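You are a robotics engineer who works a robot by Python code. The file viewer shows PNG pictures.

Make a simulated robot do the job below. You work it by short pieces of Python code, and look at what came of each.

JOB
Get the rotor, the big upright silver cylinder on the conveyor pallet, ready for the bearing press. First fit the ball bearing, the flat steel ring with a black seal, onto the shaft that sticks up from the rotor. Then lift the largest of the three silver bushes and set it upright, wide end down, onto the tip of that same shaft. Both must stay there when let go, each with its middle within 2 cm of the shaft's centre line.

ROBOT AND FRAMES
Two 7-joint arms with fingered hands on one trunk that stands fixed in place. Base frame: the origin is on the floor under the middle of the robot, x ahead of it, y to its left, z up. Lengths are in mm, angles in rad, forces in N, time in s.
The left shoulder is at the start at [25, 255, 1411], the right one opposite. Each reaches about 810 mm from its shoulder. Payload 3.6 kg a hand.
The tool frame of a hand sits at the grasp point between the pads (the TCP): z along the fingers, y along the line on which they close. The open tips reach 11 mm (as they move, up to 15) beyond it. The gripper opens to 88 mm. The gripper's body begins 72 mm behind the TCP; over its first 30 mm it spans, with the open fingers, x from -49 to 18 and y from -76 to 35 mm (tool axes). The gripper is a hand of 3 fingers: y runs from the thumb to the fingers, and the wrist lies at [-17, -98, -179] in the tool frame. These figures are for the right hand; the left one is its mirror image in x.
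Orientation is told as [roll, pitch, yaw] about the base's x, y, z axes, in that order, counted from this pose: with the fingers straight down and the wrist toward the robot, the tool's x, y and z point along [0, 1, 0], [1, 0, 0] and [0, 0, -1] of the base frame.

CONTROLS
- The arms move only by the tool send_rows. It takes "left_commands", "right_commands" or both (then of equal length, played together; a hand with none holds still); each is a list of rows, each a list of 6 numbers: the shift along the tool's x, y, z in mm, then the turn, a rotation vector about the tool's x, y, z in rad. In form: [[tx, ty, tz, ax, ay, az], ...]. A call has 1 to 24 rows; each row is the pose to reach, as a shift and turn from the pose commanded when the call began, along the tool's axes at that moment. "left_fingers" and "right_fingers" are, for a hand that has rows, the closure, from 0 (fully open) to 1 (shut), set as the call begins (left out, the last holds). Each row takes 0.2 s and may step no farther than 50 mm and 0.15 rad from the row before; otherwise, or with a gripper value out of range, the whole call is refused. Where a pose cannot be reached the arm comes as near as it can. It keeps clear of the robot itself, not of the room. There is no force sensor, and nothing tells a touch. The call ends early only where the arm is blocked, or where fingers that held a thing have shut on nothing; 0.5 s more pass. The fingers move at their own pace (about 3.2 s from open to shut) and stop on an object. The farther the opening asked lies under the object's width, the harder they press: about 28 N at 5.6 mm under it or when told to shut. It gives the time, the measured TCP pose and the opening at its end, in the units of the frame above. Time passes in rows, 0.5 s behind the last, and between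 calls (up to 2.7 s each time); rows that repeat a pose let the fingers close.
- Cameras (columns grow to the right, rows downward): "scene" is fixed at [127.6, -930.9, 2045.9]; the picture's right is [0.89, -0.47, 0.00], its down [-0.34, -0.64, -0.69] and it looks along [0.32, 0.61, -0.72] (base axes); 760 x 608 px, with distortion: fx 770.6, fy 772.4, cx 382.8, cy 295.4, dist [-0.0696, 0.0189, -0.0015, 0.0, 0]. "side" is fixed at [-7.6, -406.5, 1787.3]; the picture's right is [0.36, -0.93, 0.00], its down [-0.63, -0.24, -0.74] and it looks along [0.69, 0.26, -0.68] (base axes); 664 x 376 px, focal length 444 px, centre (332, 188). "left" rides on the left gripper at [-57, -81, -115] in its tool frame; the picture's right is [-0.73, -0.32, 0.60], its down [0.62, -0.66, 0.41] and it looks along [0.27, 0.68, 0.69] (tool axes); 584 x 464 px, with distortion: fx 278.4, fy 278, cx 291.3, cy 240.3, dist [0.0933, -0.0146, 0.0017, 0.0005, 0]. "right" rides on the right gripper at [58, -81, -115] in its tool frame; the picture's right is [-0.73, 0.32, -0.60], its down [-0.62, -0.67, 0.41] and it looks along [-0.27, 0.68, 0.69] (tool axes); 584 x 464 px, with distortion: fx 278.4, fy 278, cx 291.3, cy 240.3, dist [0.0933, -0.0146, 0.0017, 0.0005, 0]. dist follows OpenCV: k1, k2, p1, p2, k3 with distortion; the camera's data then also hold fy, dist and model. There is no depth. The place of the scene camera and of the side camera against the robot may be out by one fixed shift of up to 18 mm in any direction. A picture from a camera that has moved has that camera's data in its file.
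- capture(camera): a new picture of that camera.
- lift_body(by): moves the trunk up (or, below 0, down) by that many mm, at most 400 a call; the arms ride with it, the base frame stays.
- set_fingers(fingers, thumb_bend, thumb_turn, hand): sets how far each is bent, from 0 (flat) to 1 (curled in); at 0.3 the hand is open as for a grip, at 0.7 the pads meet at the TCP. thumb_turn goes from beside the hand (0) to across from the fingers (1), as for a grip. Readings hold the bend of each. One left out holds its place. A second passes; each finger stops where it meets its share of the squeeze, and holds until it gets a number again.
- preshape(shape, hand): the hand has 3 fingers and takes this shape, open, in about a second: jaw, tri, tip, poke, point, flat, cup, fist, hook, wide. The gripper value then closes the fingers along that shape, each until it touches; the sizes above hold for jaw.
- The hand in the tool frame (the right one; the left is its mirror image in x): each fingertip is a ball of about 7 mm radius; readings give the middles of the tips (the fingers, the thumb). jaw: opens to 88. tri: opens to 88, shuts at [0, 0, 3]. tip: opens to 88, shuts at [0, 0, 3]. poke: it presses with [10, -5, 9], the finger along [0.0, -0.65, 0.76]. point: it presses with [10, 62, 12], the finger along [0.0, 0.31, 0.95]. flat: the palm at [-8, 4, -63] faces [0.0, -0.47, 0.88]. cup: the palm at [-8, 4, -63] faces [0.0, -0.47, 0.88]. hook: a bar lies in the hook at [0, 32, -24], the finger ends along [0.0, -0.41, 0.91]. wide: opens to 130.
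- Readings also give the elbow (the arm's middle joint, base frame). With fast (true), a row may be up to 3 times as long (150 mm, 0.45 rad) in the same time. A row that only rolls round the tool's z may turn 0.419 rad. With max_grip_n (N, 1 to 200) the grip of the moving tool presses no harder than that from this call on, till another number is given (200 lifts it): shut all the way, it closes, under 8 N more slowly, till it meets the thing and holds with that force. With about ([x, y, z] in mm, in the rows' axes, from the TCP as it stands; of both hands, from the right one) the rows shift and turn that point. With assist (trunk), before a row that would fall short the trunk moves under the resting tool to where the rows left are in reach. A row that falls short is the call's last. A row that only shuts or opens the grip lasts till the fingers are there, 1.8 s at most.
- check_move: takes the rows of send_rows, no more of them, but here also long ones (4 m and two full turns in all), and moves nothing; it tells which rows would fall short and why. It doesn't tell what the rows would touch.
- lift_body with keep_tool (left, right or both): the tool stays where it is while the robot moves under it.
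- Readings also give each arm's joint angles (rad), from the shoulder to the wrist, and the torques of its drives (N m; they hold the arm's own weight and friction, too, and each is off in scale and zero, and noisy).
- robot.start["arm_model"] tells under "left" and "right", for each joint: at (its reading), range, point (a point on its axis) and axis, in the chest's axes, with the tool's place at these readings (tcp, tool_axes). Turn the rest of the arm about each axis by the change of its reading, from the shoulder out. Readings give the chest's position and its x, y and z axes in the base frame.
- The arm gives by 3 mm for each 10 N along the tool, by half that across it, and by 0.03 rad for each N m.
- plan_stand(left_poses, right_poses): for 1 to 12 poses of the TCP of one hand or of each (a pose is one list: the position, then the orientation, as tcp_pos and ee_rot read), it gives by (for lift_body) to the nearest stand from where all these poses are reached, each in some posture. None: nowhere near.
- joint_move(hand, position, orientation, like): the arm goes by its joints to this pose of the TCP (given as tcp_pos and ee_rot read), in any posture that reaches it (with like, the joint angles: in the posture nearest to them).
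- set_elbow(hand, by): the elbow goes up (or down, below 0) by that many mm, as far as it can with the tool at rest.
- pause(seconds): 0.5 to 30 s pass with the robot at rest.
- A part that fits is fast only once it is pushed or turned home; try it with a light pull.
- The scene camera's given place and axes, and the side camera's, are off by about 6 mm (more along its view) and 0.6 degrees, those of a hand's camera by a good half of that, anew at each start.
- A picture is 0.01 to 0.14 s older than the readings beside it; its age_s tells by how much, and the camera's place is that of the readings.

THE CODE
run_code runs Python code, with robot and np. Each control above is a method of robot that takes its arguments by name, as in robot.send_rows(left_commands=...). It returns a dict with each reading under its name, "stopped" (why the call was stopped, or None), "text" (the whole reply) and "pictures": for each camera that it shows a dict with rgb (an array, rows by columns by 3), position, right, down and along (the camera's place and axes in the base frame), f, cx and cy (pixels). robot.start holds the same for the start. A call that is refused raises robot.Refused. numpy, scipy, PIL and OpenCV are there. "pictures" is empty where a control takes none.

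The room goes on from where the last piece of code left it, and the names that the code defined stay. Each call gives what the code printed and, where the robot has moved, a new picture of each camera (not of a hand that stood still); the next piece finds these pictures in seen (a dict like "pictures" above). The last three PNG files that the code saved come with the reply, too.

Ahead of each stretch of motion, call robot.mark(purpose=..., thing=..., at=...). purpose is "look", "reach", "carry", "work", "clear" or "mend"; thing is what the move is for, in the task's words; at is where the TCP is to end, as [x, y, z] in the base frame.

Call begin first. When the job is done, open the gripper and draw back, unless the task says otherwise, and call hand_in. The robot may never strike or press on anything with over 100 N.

Request:
begin()

```text
The code runs in /workdir/runs/start0.
t: 0.0
left_tcp_pos: [472.1, -76.4, 1341.8]
left_ee_rot: [0.0, 0.001, 0.001]
left_opening: 87.6
left_shape: jaw
left_bend: [0.3, 0.3, 0.97]
left_fingertips: [[-9.6, 50.9, 2.7], [9.9, 50.8, 3.4], [0.5, -51.1, 1.5]]
left_joint angles: [1.766, -0.002, -1.422, 1.501, 1.096, -1.674, 1.445]
left_joint torques: [12.61, 1.89, 7.16, 1.61, -0.2, 0.23, 0.25]
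left_elbow: [331.0, 226.5, 1471.3]
right_tcp_pos: [320.6, -441.4, 1445.8]
right_ee_rot: [0.002, 0.001, 0.001]
right_opening: 87.8
right_shape: jaw
right_bend: [0.3, 0.3, 0.97]
right_fingertips: [[10.2, 50.8, 2.5], [-11.0, 50.8, 2.7], [-0.2, -50.8, 1.0]]
right_joint angles: [0.942, 1.705, -0.183, 2.082, 1.733, -1.597, 0.483]
right_joint torques: [5.0, 5.75, 4.36, -1.15, -0.15, 0.33, 0.02]
right_elbow: [11.4, -566.2, 1454.8]
trunk travel left (down, up): [-552.0, 205.0]
chest position: [8.2, -2.7, 1410.5]
chest axes: [[0.9999, -0.0002, -0.0142], [0.0002, 1.0, 0.0016], [0.0142, -0.0016, 0.9999]]
at 0 s; pictures: scene, right, left, side
```

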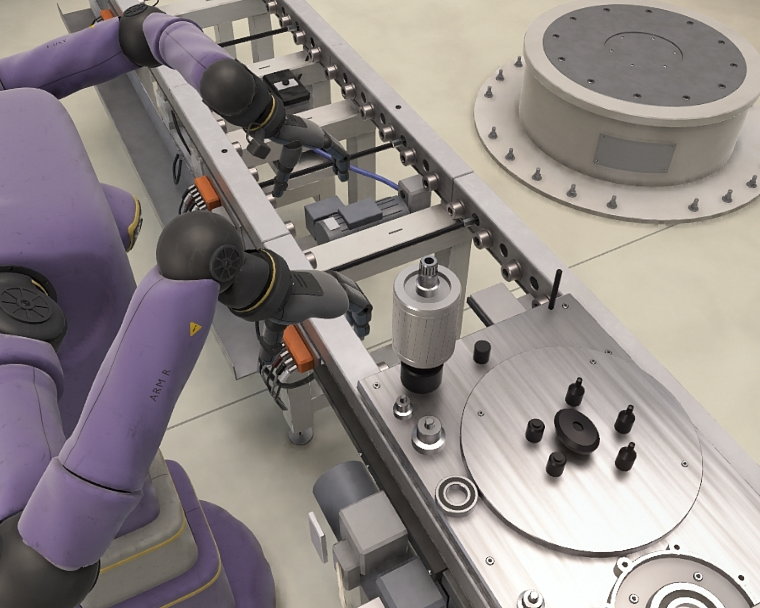

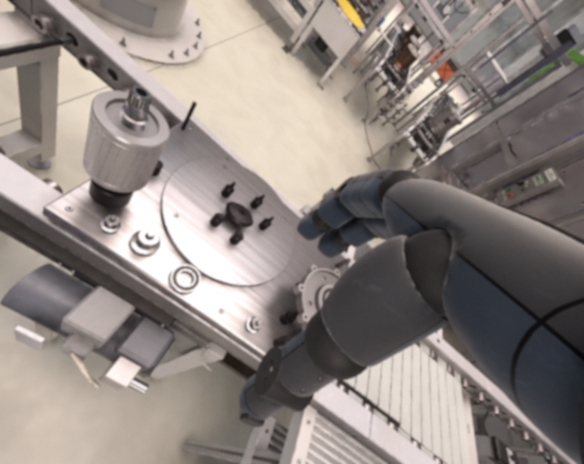

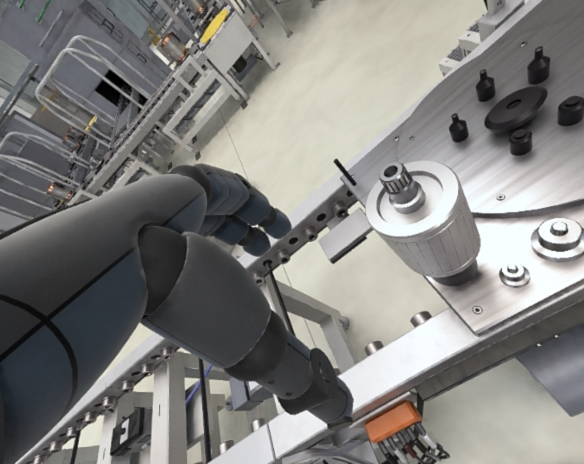

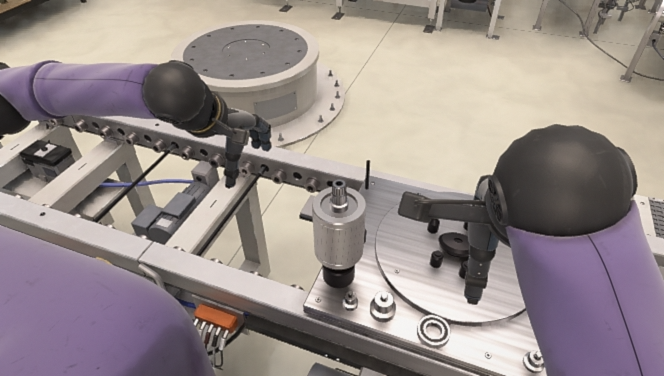

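```python
import cv2, json
from PIL import Image
S=robot.start
print(S.keys())
P0=S['pictures']
for k,p in P0.items():
    print(k,{a:(b if a!='rgb' else b.shape) for a,b in p.items()})
print(S['arm_model'])
def crop(p,x0,y0,x1,y1,s,name,grid=True):
    im=p['rgb'] if isinstance(p,dict) else p
    c=cv2.resize(np.ascontiguousarray(im[y0:y1,x0:x1]),None,fx=s,fy=s,interpolation=cv2.INTER_CUBIC)
    if grid:
        st=10 if (x1-x0)<=160 else 20
        for x in range((x0//st+1)*st,x1,st):
            X=int((x-x0+.5)*s); cv2.line(c,(X,0),(X,8),(255,0,0),1); cv2.putText(c,str(x),(X-12,20),0,.35,(255,0,0),1)
        for y in range((y0//st+1)*st,y1,st):
            Y=int((y-y0+.5)*s); cv2.line(c,(0,Y),(8,Y),(255,0,0),1); cv2.putText(c,str(y),(10,Y+4),0,.35,(255,0,0),1)
    if name: Image.fromarray(c).save(name)
    return c
crop(P0['scene'],370,240,490,400,7,'a.png')
crop(P0['scene'],375,380,495,530,7,'b.png')
crop(P0['left'],350,140,584,330,5,'c.png');
```

```text
dict_keys(['stopped', 'text', 't', 'left_tcp_pos', 'left_ee_rot', 'left_opening', 'left_shape', 'left_bend', 'left_fingertips', 'left_joint angles', 'left_joint torques', 'left_elbow', 'right_tcp_pos', 'right_ee_rot', 'right_opening', 'right_shape', 'right_bend', 'right_fingertips', 'right_joint angles', 'right_joint torques', 'right_elbow', 'trunk travel left (down, up)', 'chest position', 'chest axes', 'pictures', 'arm_model'])
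scene {'position': array([ 127.6, -930.9, 2045.9]), 'right': array([ 0.8851, -0.4654,  0.    ]), 'down': array([-0.3368, -0.6405, -0.6902]), 'along': array([ 0.3212,  0.6108, -0.7237]), 'f': 770.6, 'cx': 382.8, 'cy': 295.4, 'fy': 772.4, 'dist': array([-0.0696,  0.0189, -0.0015,  0.    ,  0.    ]), 'model': 'radial', 'age_s': 0.046, 'rgb': (608, 760, 3)}
right {'position': array([ 240.8, -385. , 1561.8]), 'right': array([ 0.3189, -0.7357,  0.5977]), 'down': array([-0.6655, -0.6227, -0.4114]), 'along': array([ 0.6749, -0.2666, -0.6881]), 'f': 278.4, 'cx': 291.3, 'cy': 240.3, 'fy': 278.0, 'dist': array([ 0.0933, -0.0146,  0.0017,  0.0005,  0.    ]), 'model': 'radial', 'age_s': 0.034, 'rgb': (464, 584, 3)}
left {'position': array([ 391.4, -133. , 1458.3]), 'right': array([-0.3193, -0.7335, -0.6   ]), 'down': array([-0.6638,  0.625 , -0.4108]), 'along': array([ 0.6763,  0.267 , -0.6864]), 'f': 278.4, 'cx': 291.3, 'cy': 240.3, 'fy': 278.0, 'dist': array([ 0.0933, -0.0146,  0.0017,  0.0005,  0.    ]), 'model': 'radial', 'age_s': 0.029, 'rgb': (464, 584, 3)}
side {'position': array([  -7.6, -406.5, 1787.3]), 'right': array([ 0.3569, -0.9341,  0.    ]), 'down': array([-0.6318, -0.2414, -0.7366]), 'along': array([ 0.6881,  0.2629, -0.6764]), 'f': 443.6, 'cx': 332.0, 'cy': 188.0, 'age_s': 0.017, 'rgb': (376, 664, 3)}
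{'left': {'at': [1.76627, -0.00244, -1.42175, 1.50029, 1.09589, -1.67307, 1.44461], 'range': [[-1.15192, 2.96706], [-0.40143, 2.56563], [-2.56563, 2.56563], [0.03491, 2.51327], [-2.86234, 2.86234], [-2.00713, 2.00713], [-3.00197, 3.00197]], 'point': [[17.0, 188.8, 0.5], [17.0, 256.8, 0.4], [108.8, 256.6, 18.8], [322.0, 227.3, 66.0], [354.1, 138.4, 86.1], [361.4, -54.8, 117.5], [395.2, -54.9, 74.1]], 'axis': [[0.0, -1.0, 0.0016], [-0.1964, 0.0015, 0.9805], [-0.9805, 0.0022, -0.1964], [0.1938, -0.15, -0.9695], [-0.0376, 0.9864, -0.1601], [-0.7832, -0.1286, -0.6084], [-0.6136, 0.0012, 0.7896]], 'slides': [False, False, False, False, False, False, False], 'tcp': [461.9, -71.9, -59.9], 'tool_axes': [[-0.0014, 1.0, -0.0026], [0.9999, 0.0014, 0.0148], [0.0148, -0.0026, -0.9999]]}, 'right': {'at': [0.94265, 1.70519, -0.18413, 2.08288, 1.73259, -1.5961, 0.48258], 'range': [[-1.15192, 2.96706], [-0.40143, 2.56563], [-2.56563, 2.56563], [0.03491, 2.51327], [-2.86234, 2.86234], [-2.00713, 2.00713], [-3.00197, 3.00197]], 'point': [[17.0, -184.4, 1.1], [17.0, -252.4, 1.2], [6.8, -345.2, 8.7], [4.2, -562.2, 46.3], [74.8, -544.9, 110.0], [208.6, -453.9, 220.2], [242.4, -454.0, 176.8]], 'axis': [[0.0, -1.0, 0.0016], [-0.5859, -0.0012, -0.8104], [-0.1086, -0.9909, 0.08], [-0.6822, 0.1328, 0.719], [0.6835, 0.465, 0.5627], [0.3661, -0.8853, 0.2868], [0.6139, -0.0019, -0.7894]], 'slides': [False, False, False, False, False, False, False], 'tcp': [309.2, -437.5, 42.8], 'tool_axes': [[0.0003, 1.0, -0.0021], [0.9999, -0.0002, 0.0152], [0.0152, -0.0021, -0.9999]]}}
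at 0 s; pictures: a.png, b.png, c.png
```

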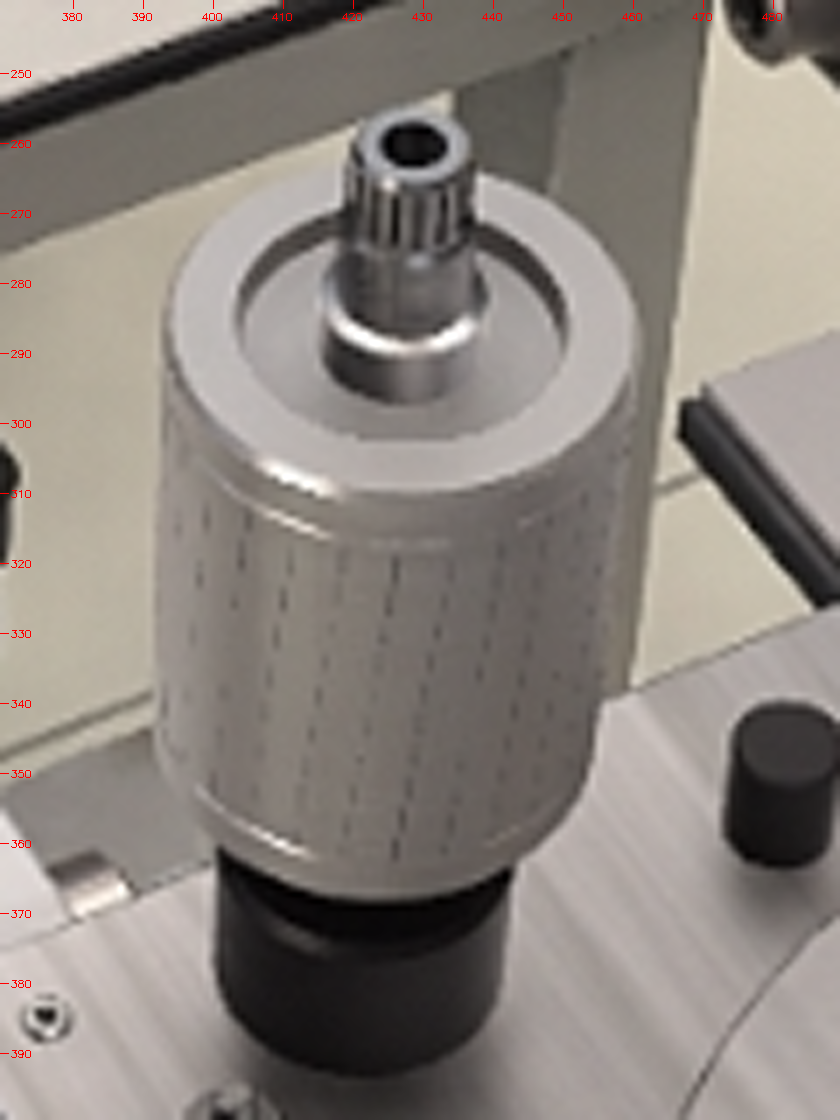

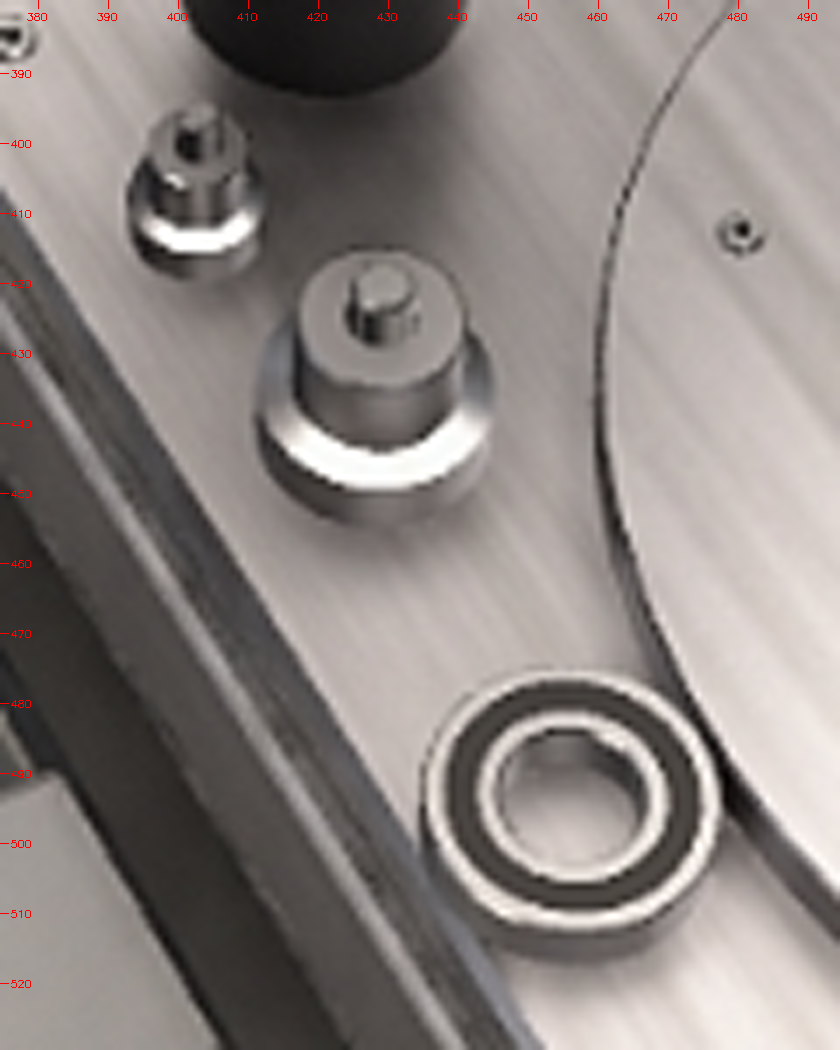

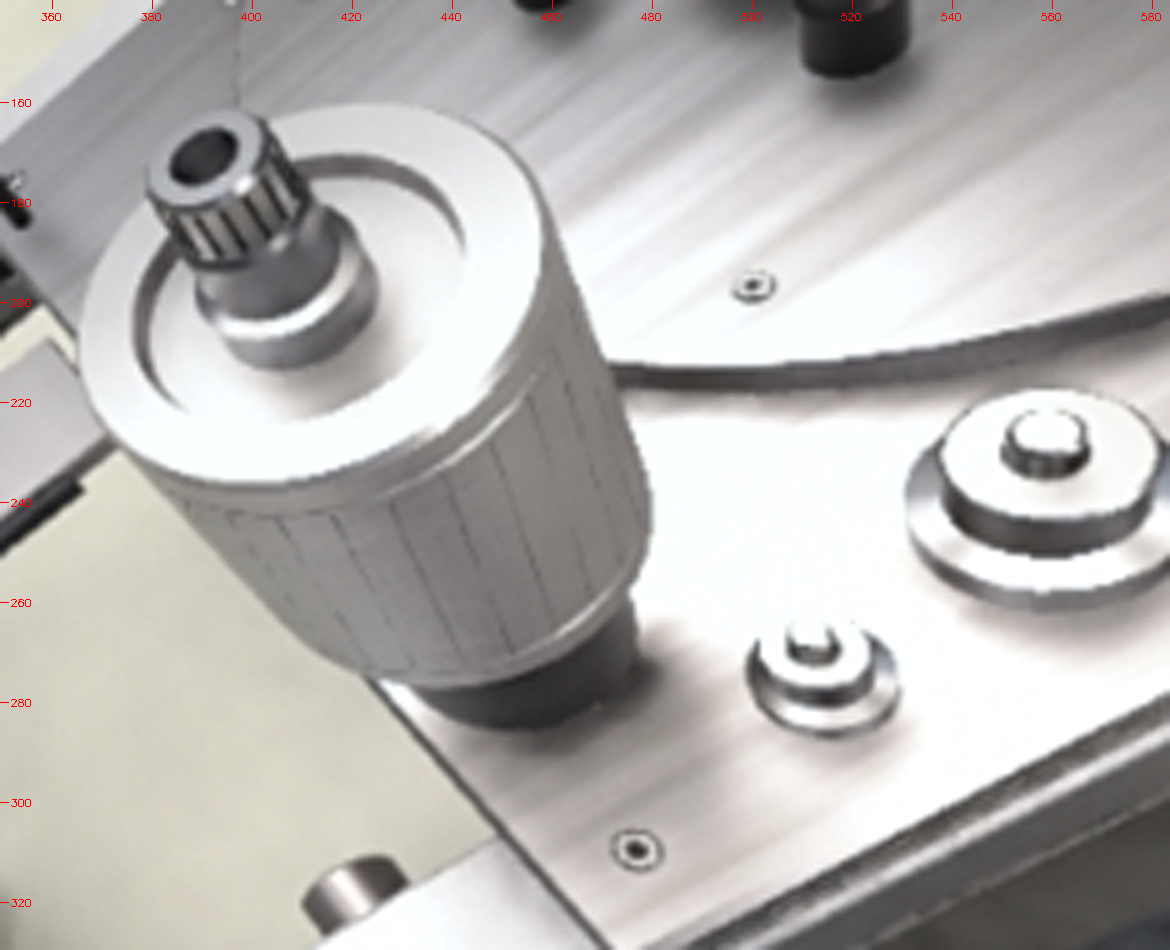

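```python
crop(P0['side'],295,150,560,376,4,'a.png')
crop(P0['right'],40,75,280,345,4,'b.png')
crop(P0['scene'],460,260,760,608,3,'c.png');
```

```text
at 0 s; pictures: a.png, b.png, c.png
```

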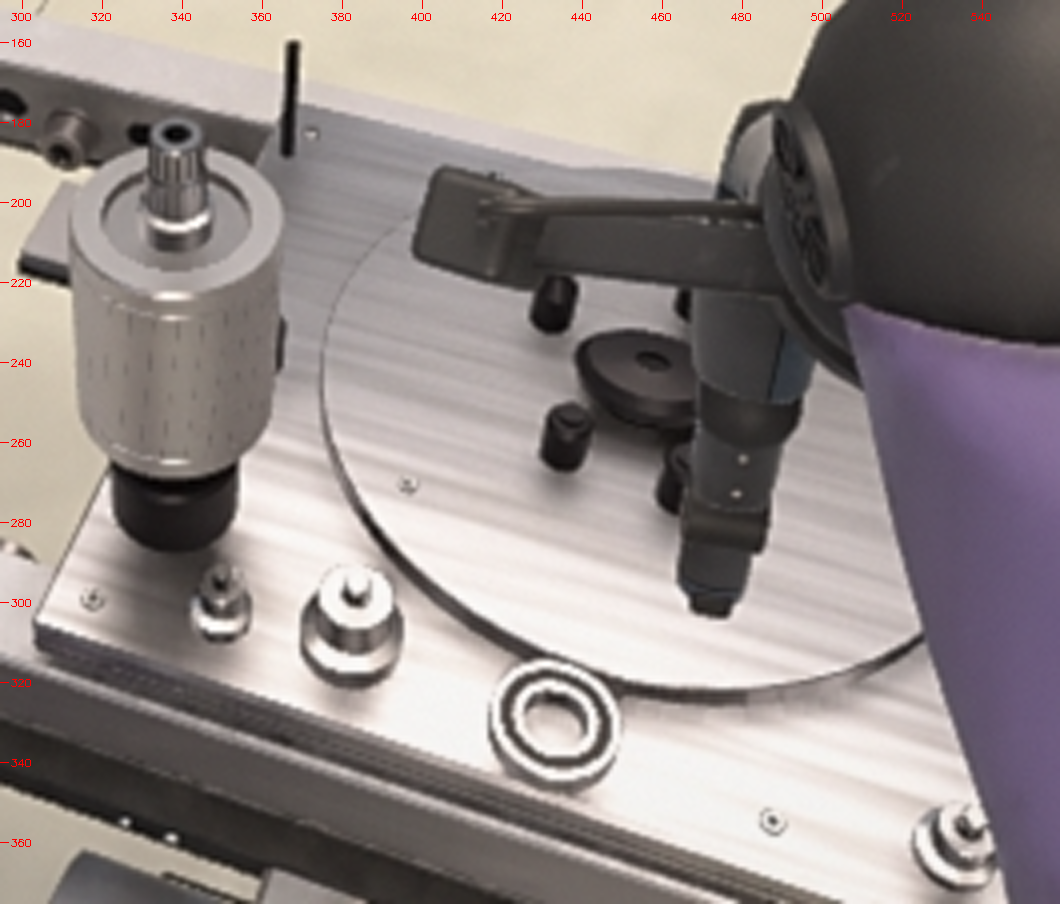

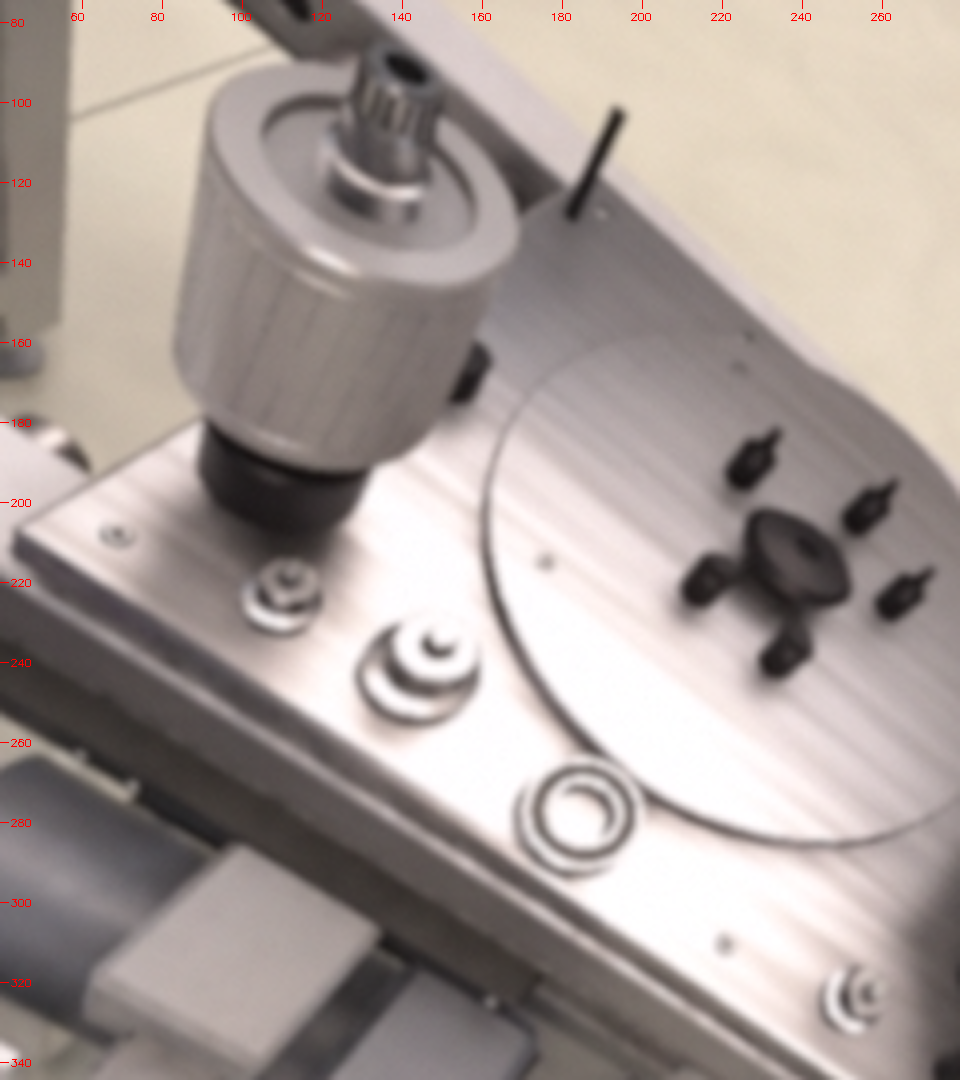

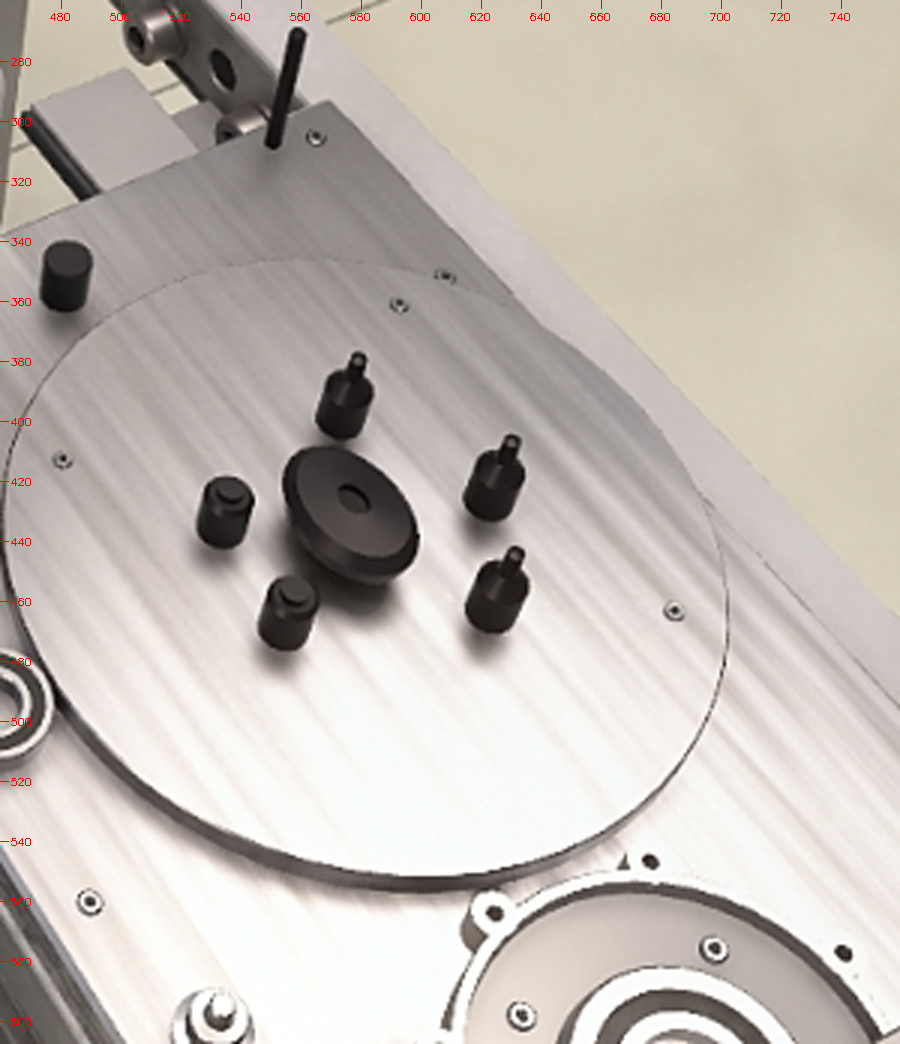

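```python
from scipy.spatial.transform import Rotation as Rot
from scipy.optimize import least_squares
np.set_printoptions(precision=3,suppress=True,linewidth=160)
def camof(p):
    R=np.array([p['right'],p['down'],p['along']],float)
    U,_,V=np.linalg.svd(R); R=U@V
    return dict(R=R,t=np.array(p['position'],float),K=np.array([[p['f'],0,p['cx']],[0,p.get('fy',p['f']),p['cy']],[0,0,1.]]),d=np.array(p.get('dist',np.zeros(5)),float),rgb=p['rgb'])
def adj(c,x):
    c=dict(c); c['t']=c['t']+c['R'].T@x[:3]; c['R']=Rot.from_rotvec(x[3:6]).as_matrix()@c['R']; return c
def proj(c,X):
    X=np.atleast_2d(X); q=(X-c['t'])@c['R'].T
    x=q[:,0]/q[:,2];y=q[:,1]/q[:,2];r2=x*x+y*y;k1,k2,p1,p2,k3=c['d']
    f=1+k1*r2+k2*r2*r2+k3*r2**3
    xd=x*f+2*p1*x*y+p2*(r2+2*x*x); yd=y*f+p1*(r2+2*y*y)+2*p2*x*y
    return np.stack([c['K'][0,0]*xd+c['K'][0,2],c['K'][1,1]*yd+c['K'][1,2]],1)
def ray(c,uv):
    n=cv2.undistortPointsIter(np.array(uv,float).reshape(-1,1,2),c['K'],c['d'],None,None,(3,50,1e-10)).reshape(-1,2)
    d=np.c_[n,np.ones(len(n))]@c['R']; return d/np.linalg.norm(d,axis=1,keepdims=True)
def tri(cs,uvs):
    A=np.zeros((3,3));b=np.zeros(3)
    for c,uv in zip(cs,uvs):
        d=ray(c,uv)[0];M=np.eye(3)-np.outer(d,d);A+=M;b+=M@c['t']
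    return np.linalg.solve(A,b)
def onz(c,uv,z):
    d=ray(c,uv); return c['t']+d*((z-c['t'][2])/d[:,2:3])
C0={k:camof(p) for k,p in P0.items()}
obs={'shaft':dict(scene=(428.5,260.1),left=(390.3,170.7),side=(338.5,182.75),right=(140.75,91.5)),
'A':dict(scene=(375.9,384.6),left=(476.9,309.3),side=(317.75,299),right=(69,208.25)),
'B':dict(scene=(480.4,412.5),left=(500.1,196.5),side=(396.5,270.5),right=(175.75,214.75)),
'C':dict(scene=(489.5,559.8),side=(487.75,354.5),right=(220.75,310.5)),
'D':dict(scene=(564.8,305.2),side=(372.5,182.75),right=(190,127.75)),
'rod':dict(scene=(558.8,270.2),side=(367.75,160.5),right=(194.25,102)),
'bear':dict(scene=(456.4,493.3),side=(433.1,329.4),right=(185.2,277.3)),
'bushtop':dict(scene=(429.2,420.3),left=(559.2,226.3),side=(383.5,296.0)),
}
for n,o in obs.items():
    X=tri([C0[k] for k in o],list(o.values()))
    print(n,X,{k:np.round(proj(C0[k],X)[0]-o[k],1) for k in o})
    if 'left' in o and 'right' in o: print('   hands',tri([C0['left'],C0['right']],[o['left'],o['right']]),' fixed',tri([C0['scene'],C0['side']],[o['scene'],o['side']]))
crop(P0['left'],320,20,584,220,4,'c.png');
crop(P0['scene'],230,110,400,390,4,'a.png');
crop(P0['side'],190,100,300,200,7,'b.png');
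```

```text
shaft [ 612.43  -184.309 1205.798] {'scene': array([ 5.9, -3.8]), 'left': array([9.7, 1. ]), 'side': array([ 0.4, -3.4]), 'right': array([-8.6,  0.7])}
   hands [ 637.106 -181.535 1193.022]  fixed [ 599.441 -188.41  1207.961]
A [ 533.789 -162.326  899.265] {'scene': array([ 7.9, -1.7]), 'left': array([6.2, 3. ]), 'side': array([-0.7, -2.8]), 'right': array([-7.4,  2.3])}
   hands [ 548.407 -160.846  887.013]  fixed [ 512.204 -173.59   922.467]
B [ 659.692 -316.148  924.162] {'scene': array([ 6.9, -3.1]), 'left': array([7.1, 1.4]), 'side': array([-0.6, -2.5]), 'right': array([-4.4,  1.8])}
   hands [ 679.511 -318.23   908.735]  fixed [ 641.126 -321.554  936.935]
C [ 522.619 -548.523  915.985] {'scene': array([ 4.4, -3.8]), 'side': array([ 0. , -1.5]), 'right': array([-2.6,  4.6])}
D [ 932.556 -178.534  932.02 ] {'scene': array([ 0.4, -1.9]), 'side': array([ 1.8, -1.3]), 'right': array([-2.4,  1.6])}
rod [ 903.707 -168.512 1034.429] {'scene': array([ 0.2, -2.3]), 'side': array([ 2.3, -1.6]), 'right': array([-3.,  2.])}
bear [ 532.076 -432.196  930.063] {'scene': array([ 4. , -3.6]), 'side': array([ 0.7, -2.1]), 'right': array([-3.7,  5. ])}
bushtop [ 554.074 -309.161  957.088] {'scene': array([ 5.5, -1.2]), 'left': array([9. , 5.5]), 'side': array([-1.6, -1.8])}
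at 0 s; pictures: c.png, a.png, b.png
```

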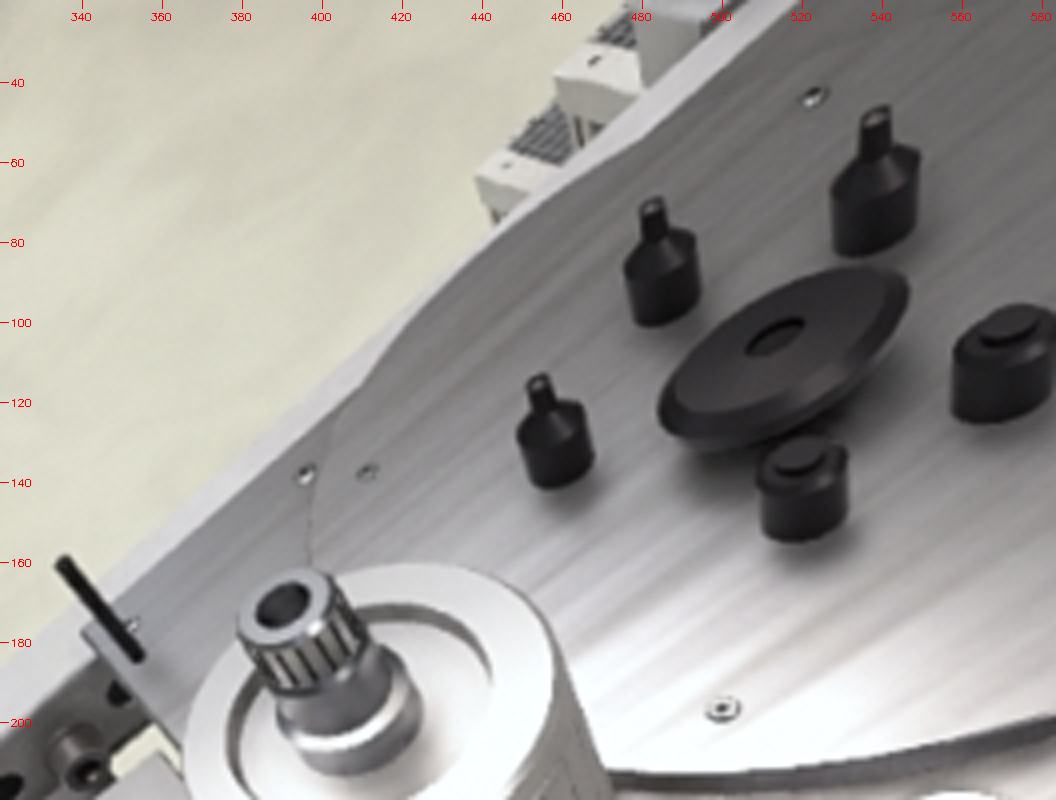

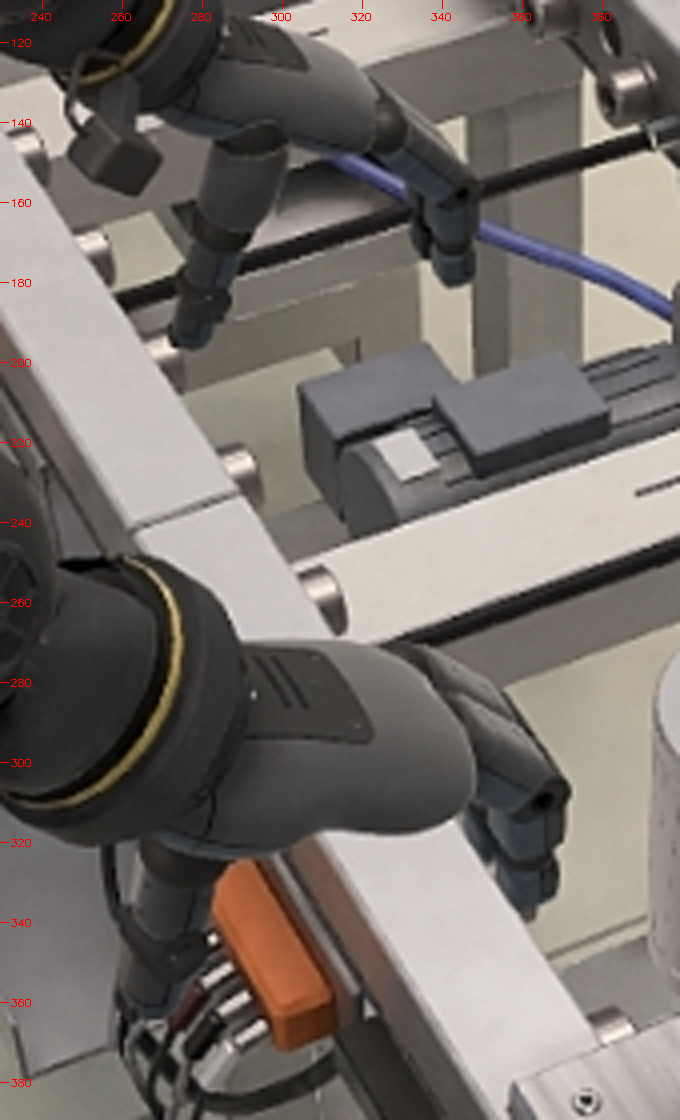

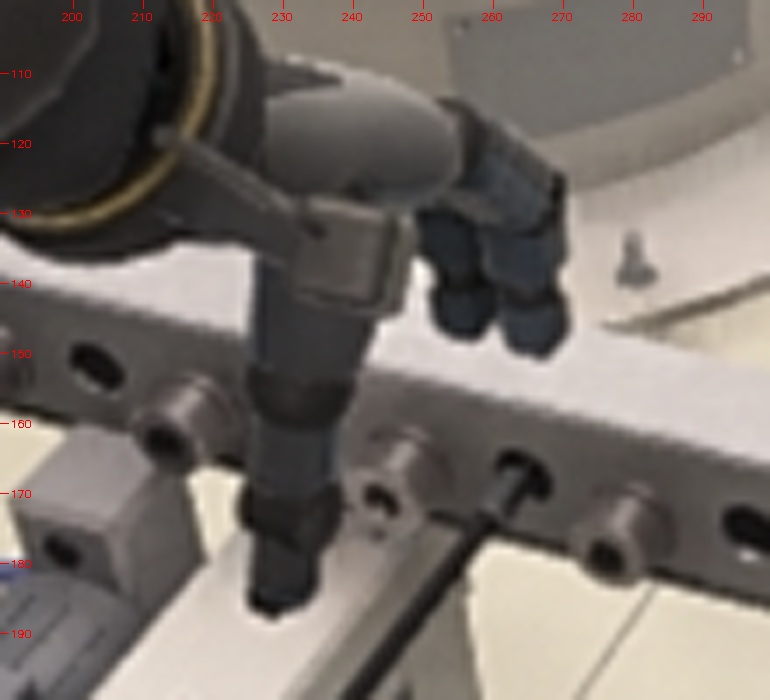

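```python
R0=np.array([[0,1,0],[1,0,0],[0,0,-1.]]).T
def Rof(e): return Rot.from_euler('xyz',e).as_matrix()@R0
def eof(R): return Rot.from_matrix(R@R0.T).as_euler('xyz')
def pose(r,h): return np.array(r[h+'_tcp_pos'],float),Rof(r[h+'_ee_rot'])
def tips(r,h):
    p,R=pose(r,h); return p+np.array(r[h+'_fingertips'])@R.T
obs.update({'E':dict(scene=(607.8,351.2),left=(395.75,138),right=(227,158.5)),
'F':dict(scene=(592.5,361.2),left=(411,137.25),right=(224.25,166.25)),
'G':dict(scene=(684.5,462.8),left=(522.75,43.5)),
'p1':dict(scene=(578.8,379.2),left=(454,114.75),right=(233.5,183)),
'p2':dict(scene=(629.8,406.5),left=(482.5,71),right=(262.75,196)),
'p3':dict(scene=(631.2,444.2),left=(538.5,48.5),right=(271.75,217.75)),
'ov':dict(scene=(577.2,425.5),left=(513.25,103.5),side=(457.5,239.5),right=(241.5,211.75))})
obs['rod']['left']=(335.5,160.25)
for k in C0:
    for h in ['left','right']:
        print(k,h,proj(C0[k],tips(S,h)).round(1).tolist())
def over(c,box,s,curves=(),pts=(),name=None,gain=1):
    x0,y0,x1,y1=box
    rgb=c['rgb'] if gain==1 else (255*(c['rgb']/255.)**(1/gain)).astype(np.uint8)
    im=crop(rgb,x0,y0,x1,y1,s,None)
    cols=[(0,255,0),(255,0,0),(0,128,255),(255,0,255),(255,200,0)]
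    for i,cu in enumerate(curves):
        uv=(proj(c,cu)-[x0,y0]+.5)*s
        for u in uv: cv2.circle(im,(int(u[0]),int(u[1])),1,cols[i%5],-1)
    for X in pts:
        u=(proj(c,X)[0]-[x0,y0]+.5)*s; cv2.drawMarker(im,(int(u[0]),int(u[1])),(0,255,255),0,10)
    if name: Image.fromarray(im).save(name)
    return im
def circ(cn,r,n=(0,0,1),N=60):
    n=np.array(n,float);n/=np.linalg.norm(n);a=np.cross(n,[1,0,0.01]);a/=np.linalg.norm(a);b=np.cross(n,a)
    t=np.linspace(0,2*np.pi,N,endpoint=False); return np.array(cn)+r*(np.outer(np.cos(t),a)+np.outer(np.sin(t),b))
def balls(c,T,r=7): return [circ(t,r,t-c['t'],30) for t in T]
over(C0['left'],(200,160,380,440),4,balls(C0['left'],tips(S,'left')),name='a.png',gain=1.5)
over(C0['right'],(220,160,400,440),4,balls(C0['right'],tips(S,'right')),name='b.png',gain=1.5)
over(C0['scene'],(230,110,400,390),4,balls(C0['scene'],np.r_[tips(S,'right'),tips(S,'left')]),name='c.png',gain=1.5);
```

```text
scene left [[354.0, 170.8], [348.2, 164.2], [288.5, 186.3]]
scene right [[367.0, 308.3], [376.2, 321.7], [282.3, 348.3]]
right left [[-21.4, -94.1], [-47.4, -116.9], [-207.8, -123.2]]
right right [[298.6, 225.9], [321.3, 246.1], [244.0, 400.1]]
left left [[283.7, 226.7], [263.5, 245.6], [339.5, 399.6]]
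left right [[285.1, 251.6], [307.6, 235.5], [-270.0, 460.9]]
side left [[267.1, 139.4], [256.9, 137.3], [231.0, 174.1]]
side right [[476.2, 206.1], [496.1, 211.2], [473.5, 279.7]]
at 0 s; pictures: a.png, b.png, c.png
```

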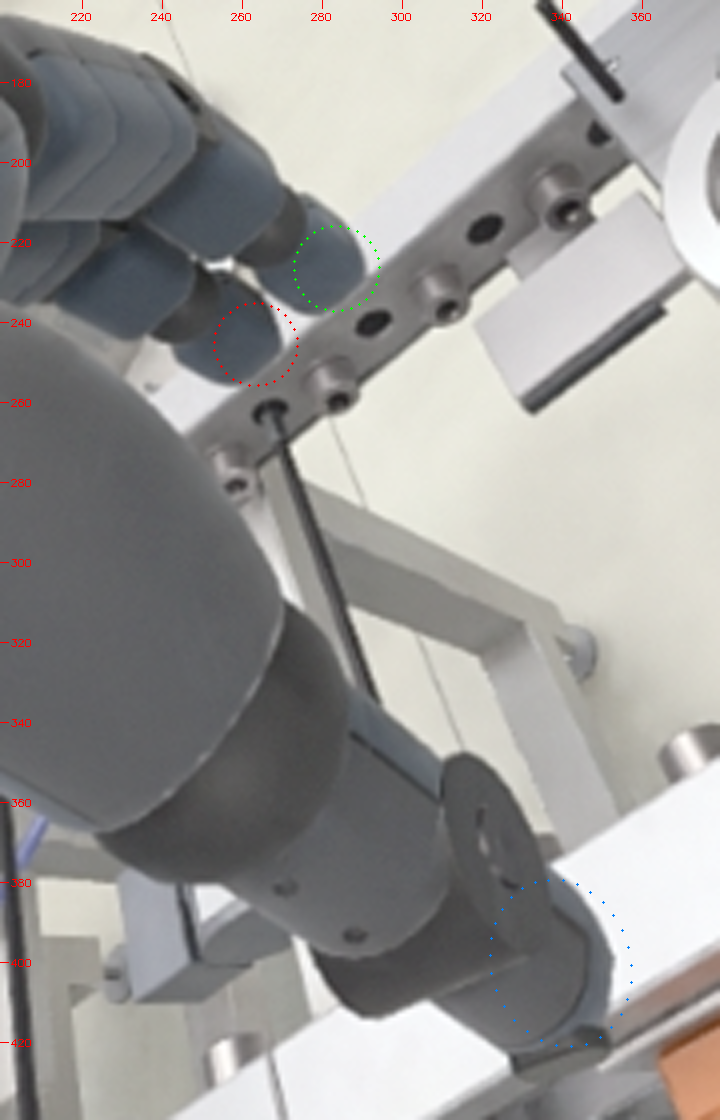

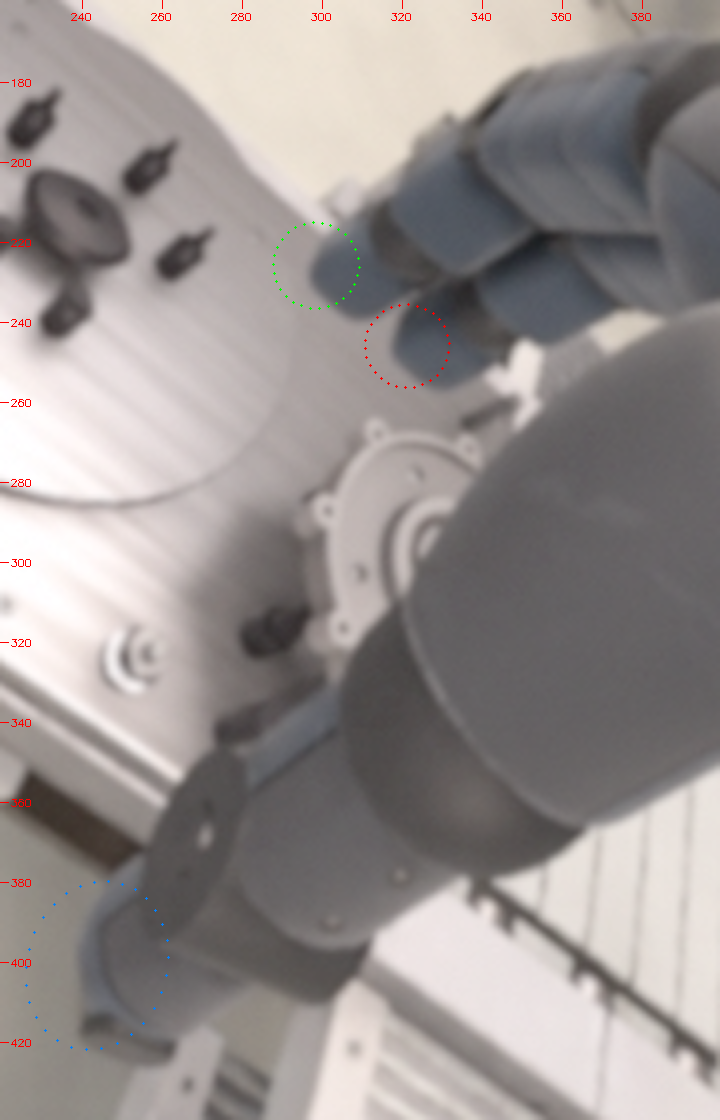

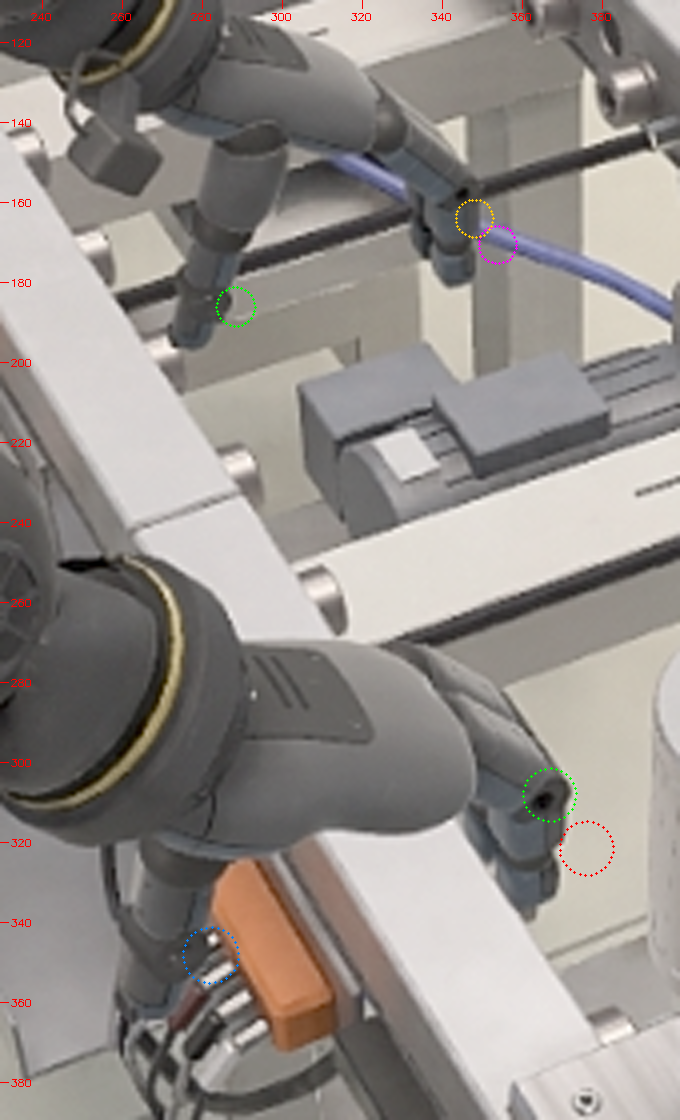

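```python
TL=tips(S,'left');TR=tips(S,'right')
known=[('scene',TL[2],(277,192.5),1.2),('scene',TL[0],(343.3,176.5),1.2),('scene',TR[1],(361,331),2),
('side',TL[2],(229.8,183),1.2),('side',TL[1],(255.6,144),1),('side',TL[0],(266,146.2),1),('side',TR[2],(472.3,294.5),1.5),
('left',TL[0],(279,226),2.5),('left',TL[1],(258,244.5),2.5),('left',TL[2],(335,402),4),
('right',TR[0],(308,227.5),2.5),('right',TR[1],(329,246),2.5),('right',TR[2],(256,400),4)]
names=list(obs);cn=['scene','side','left','right']
def res(x,v=False):
    cs={k:adj(C0[k],x[6*i:6*i+6]) for i,k in enumerate(cn)}
    sh=x[24:27];dz=x[27]
    for k in ['scene','side']: cs[k]['t']=cs[k]['t']+sh
    X=x[28:].reshape(-1,3);r=[]
    for n,Xi in zip(names,X):
        for k,uv in obs[n].items(): r+=list((proj(cs[k],Xi)[0]-uv)/.4)
    for k,T,uv,s in known: r+=list((proj(cs[k],T+[0,0,dz])[0]-uv)/s)
    for i,k in enumerate(cn):
        st,sr=((4,4,6),.007) if i<2 else ((2,2,3),.004)
        r+=list(x[6*i:6*i+3]/st)+list(x[6*i+3:6*i+6]/sr)
    r+=list(sh/10)+[dz/3]
    Z=dict(zip(names,X[:,2]))
    r+=[(Z[a]-Z['A'])/.7 for a in 'CDE']+[(Z[a]-Z['B'])/.7 for a in 'FG']
    if v: return cs,dict(zip(names,X)),np.array(r)
    return np.array(r)
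x0=np.r_[np.zeros(28),np.concatenate([tri([C0[k] for k in obs[n]],list(obs[n].values())) for n in names])]
sol=least_squares(res,x0,x_scale='jac')
CS,XP,r=res(sol.x,True)
sd=np.sqrt(np.diag(np.linalg.inv(sol.jac.T@sol.jac)))
print(sol.cost,len(r));print(sol.x[:24].reshape(4,6),sol.x[24:28])
for i,n in enumerate(names): print(n,XP[n],sd[28+3*i:31+3*i])
print(r.round(1))
```

```text
24.503016626909655 157
[[ 1.357 -2.01  -1.676  0.003 -0.005  0.002]
 [ 0.159  0.117  0.895  0.002  0.003 -0.007]
 [ 1.681 -0.764  0.334  0.003  0.002  0.   ]
 [-3.333 -1.334 -3.155 -0.001  0.004  0.003]] [11.845  0.809  9.819  1.985]
shaft [ 625.79  -179.853 1201.568] [1.859 0.996 2.308]
A [ 541.482 -159.346  899.073] [2.013 1.448 4.145]
B [ 671.519 -313.434  918.081] [2.679 1.299 4.038]
C [ 540.742 -547.335  899.033] [2.211 1.856 4.137]
D [ 978.133 -160.424  898.928] [4.586 1.943 4.213]
rod [ 948.113 -150.089 1005.279] [4.386 1.76  3.868]
bear [ 551.783 -427.648  910.711] [2.277 1.464 4.253]
bushtop [ 565.322 -308.428  958.623] [2.045 1.187 3.603]
E [ 979.448 -299.017  899.307] [4.694 1.684 4.201]
F [ 924.808 -313.706  918.053] [4.259 1.598 4.083]
G [ 924.62  -567.039  918.058] [4.365 2.238 4.081]
p1 [ 835.833 -367.714  978.212] [3.536 1.454 3.683]
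p2 [ 877.629 -456.284  977.682] [3.828 1.707 3.707]
p3 [ 830.461 -516.215  977.299] [3.564 1.857 3.677]
ov [ 785.401 -435.164  957.771] [3.284 1.569 3.77 ]
[ 0.3 -0.2 -0.  -0.3  0.3  0.3 -0.7  0.2  0.8  0.2  0.6 -0.3 -0.1  0.3 -0.8 -1.   0.2 -0.1  0.1  0.2 -0.1  0.2  0.2 -0.2 -0.1 -0.1 -0.5  0.6  1.  -0.4 -0.6
  0.6 -0.2 -0.3  1.  -0.8 -0.4  0.   0.3 -0.2 -0.2  1.3 -1.1 -0.4  0.1 -0.1 -0.1 -0.2 -0.   0.4 -0.8  0.9 -0.2  0.   0.3 -1.2  0.5  0.2 -0.6 -0.5 -1.6  1.
  0.3 -1.1  0.4  0.6  0.5  1.1 -0.5  0.6 -0.7 -0.6  0.2 -0.2  0.7  0.7  0.6 -0.7 -0.   0.2  0.5  0.5  0.7 -1.2  0.1 -0.2  0.3  0.5  0.7 -0.3  0.2 -0.5 -0.2
 -0.4  0.3  0.4 -1.   0.7 -0.  -0.5 -0.6 -0.1  0.  -0.3 -0.4 -0.2 -0.2  0.7 -0.3  0.5  0.5 -0.8  0.3 -0.1  0.6  0.1 -0.4 -0.3 -0.6 -0.1 -0.1  0.5  0.1 -0.3
  0.3 -0.5 -0.3  0.5 -0.8  0.3  0.   0.   0.1  0.3  0.4 -1.   0.8 -0.4  0.1  0.7  0.4  0.1 -1.7 -0.7 -1.1 -0.2  0.9  0.9  1.2  0.1  1.   0.7 -0.1 -0.2  0.3
 -0.  -0. ]
at 0 s; pictures: none, as the robot has not moved
```

```python
def prof(xy,zr,N=50): return [circ([xy[0],xy[1],z],r,N=N) for z,r in zr]
def around(c,X,rad):
    u=proj(c,X)[0];d=(np.array(X)-c['t'])@c['R'][2];w=int(rad*c['K'][0,0]/d)+1;H,W=c['rgb'].shape[:2]
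    return (max(0,int(u[0])-w),max(0,int(u[1])-w),min(W,int(u[0])+w),min(H,int(u[1])+w)),w
def multi(cs,X,rad,curves,name,size=600,gain=1,pts=()):
    ims=[]
    for c in cs:
        box,w=around(c,X,rad);im=over(c,box,size/(2*w),curves,pts,gain=gain)
        o=np.zeros((size,size,3),np.uint8);im=im[:size,:size];o[:im.shape[0],:im.shape[1]]=im;ims.append(o)
    if len(ims)==4: out=np.vstack([np.hstack(ims[:2]),np.hstack(ims[2:])])
    else: out=np.hstack(ims)
    Image.fromarray(out).save(name)
cs=[CS[k] for k in cn]
multi(cs,XP['bear'],45,prof(XP['bear'],[(912,36),(912,17.5),(899,36)]),'a.png')
multi(cs,[*XP['bushtop'][:2],925],50,prof(XP['bushtop'],[(958.6,8),(946,20.5),(922,20.5),(915,31),(899,31)]),'b.png')
multi(cs,[*XP['shaft'][:2],1170],60,prof(XP['shaft'],[(1201.6,13),(1178,14.5),(1157,17.5),(1143,17.5),(1150,51)]),'c.png')
```

```text
Traceback (most recent call last):
  File "code6", line 15, in <module>
    multi(cs,XP['bear'],45,prof(XP['bear'],[(912,36),(912,17.5),(899,36)]),'a.png')
    ~~~~~^^^^^^^^^^^^^^^^^^^^^^^^^^^^^^^^^^^^^^^^^^^^^^^^^^^^^^^^^^^^^^^^^^^^^^^^^^
  File "code6", line 9, in multi
    box,w=around(c,X,rad);im=over(c,box,size/(2*w),curves,pts,gain=gain)
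                             ~~~~^^^^^^^^^^^^^^^^^^^^^^^^^^^^^^^^^^^^^^^
  File "code4", line 22, in over
    im=crop(rgb,x0,y0,x1,y1,s,None)
  File "code1", line 12, in crop
    c=cv2.resize(np.ascontiguousarray(im[y0:y1,x0:x1]),None,fx=s,fy=s,interpolation=cv2.INTER_CUBIC)
cv2.error: OpenCV(4.12.0) /io/opencv/modules/imgproc/src/resize.cpp:4208: error: (-215:Assertion failed) !ssize.empty() in function 'resize'
at 0 s; pictures: none, as the robot has not moved
```

```python
def multi(cs,X,rad,curves,name,size=600,gain=1,pts=()):
    ims=[]
    for c in cs:
        o=np.zeros((size,size,3),np.uint8)
        box,w=around(c,X,rad)
        if box[2]>box[0]+2 and box[3]>box[1]+2:
            im=over(c,box,size/(2*w),curves,pts,gain=gain)
            im=im[:size,:size];o[:im.shape[0],:im.shape[1]]=im
        ims.append(o)
    if len(ims)==4: out=np.vstack([np.hstack(ims[:2]),np.hstack(ims[2:])])
    else: out=np.hstack(ims)
    Image.fromarray(out).save(name)
multi(cs,XP['bear'],45,prof(XP['bear'],[(912,36),(912,17.5),(899,36)]),'a.png')
multi(cs,[*XP['bushtop'][:2],925],50,prof(XP['bushtop'],[(958.6,8),(946,20.5),(922,20.5),(915,31),(899,31)]),'b.png')
multi(cs,[*XP['shaft'][:2],1170],60,prof(XP['shaft'],[(1201.6,13),(1178,14.5),(1157,17.5),(1143,17.5),(1150,51)]),'c.png')
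```

```text
at 0 s; pictures: a.png, b.png, c.png
```

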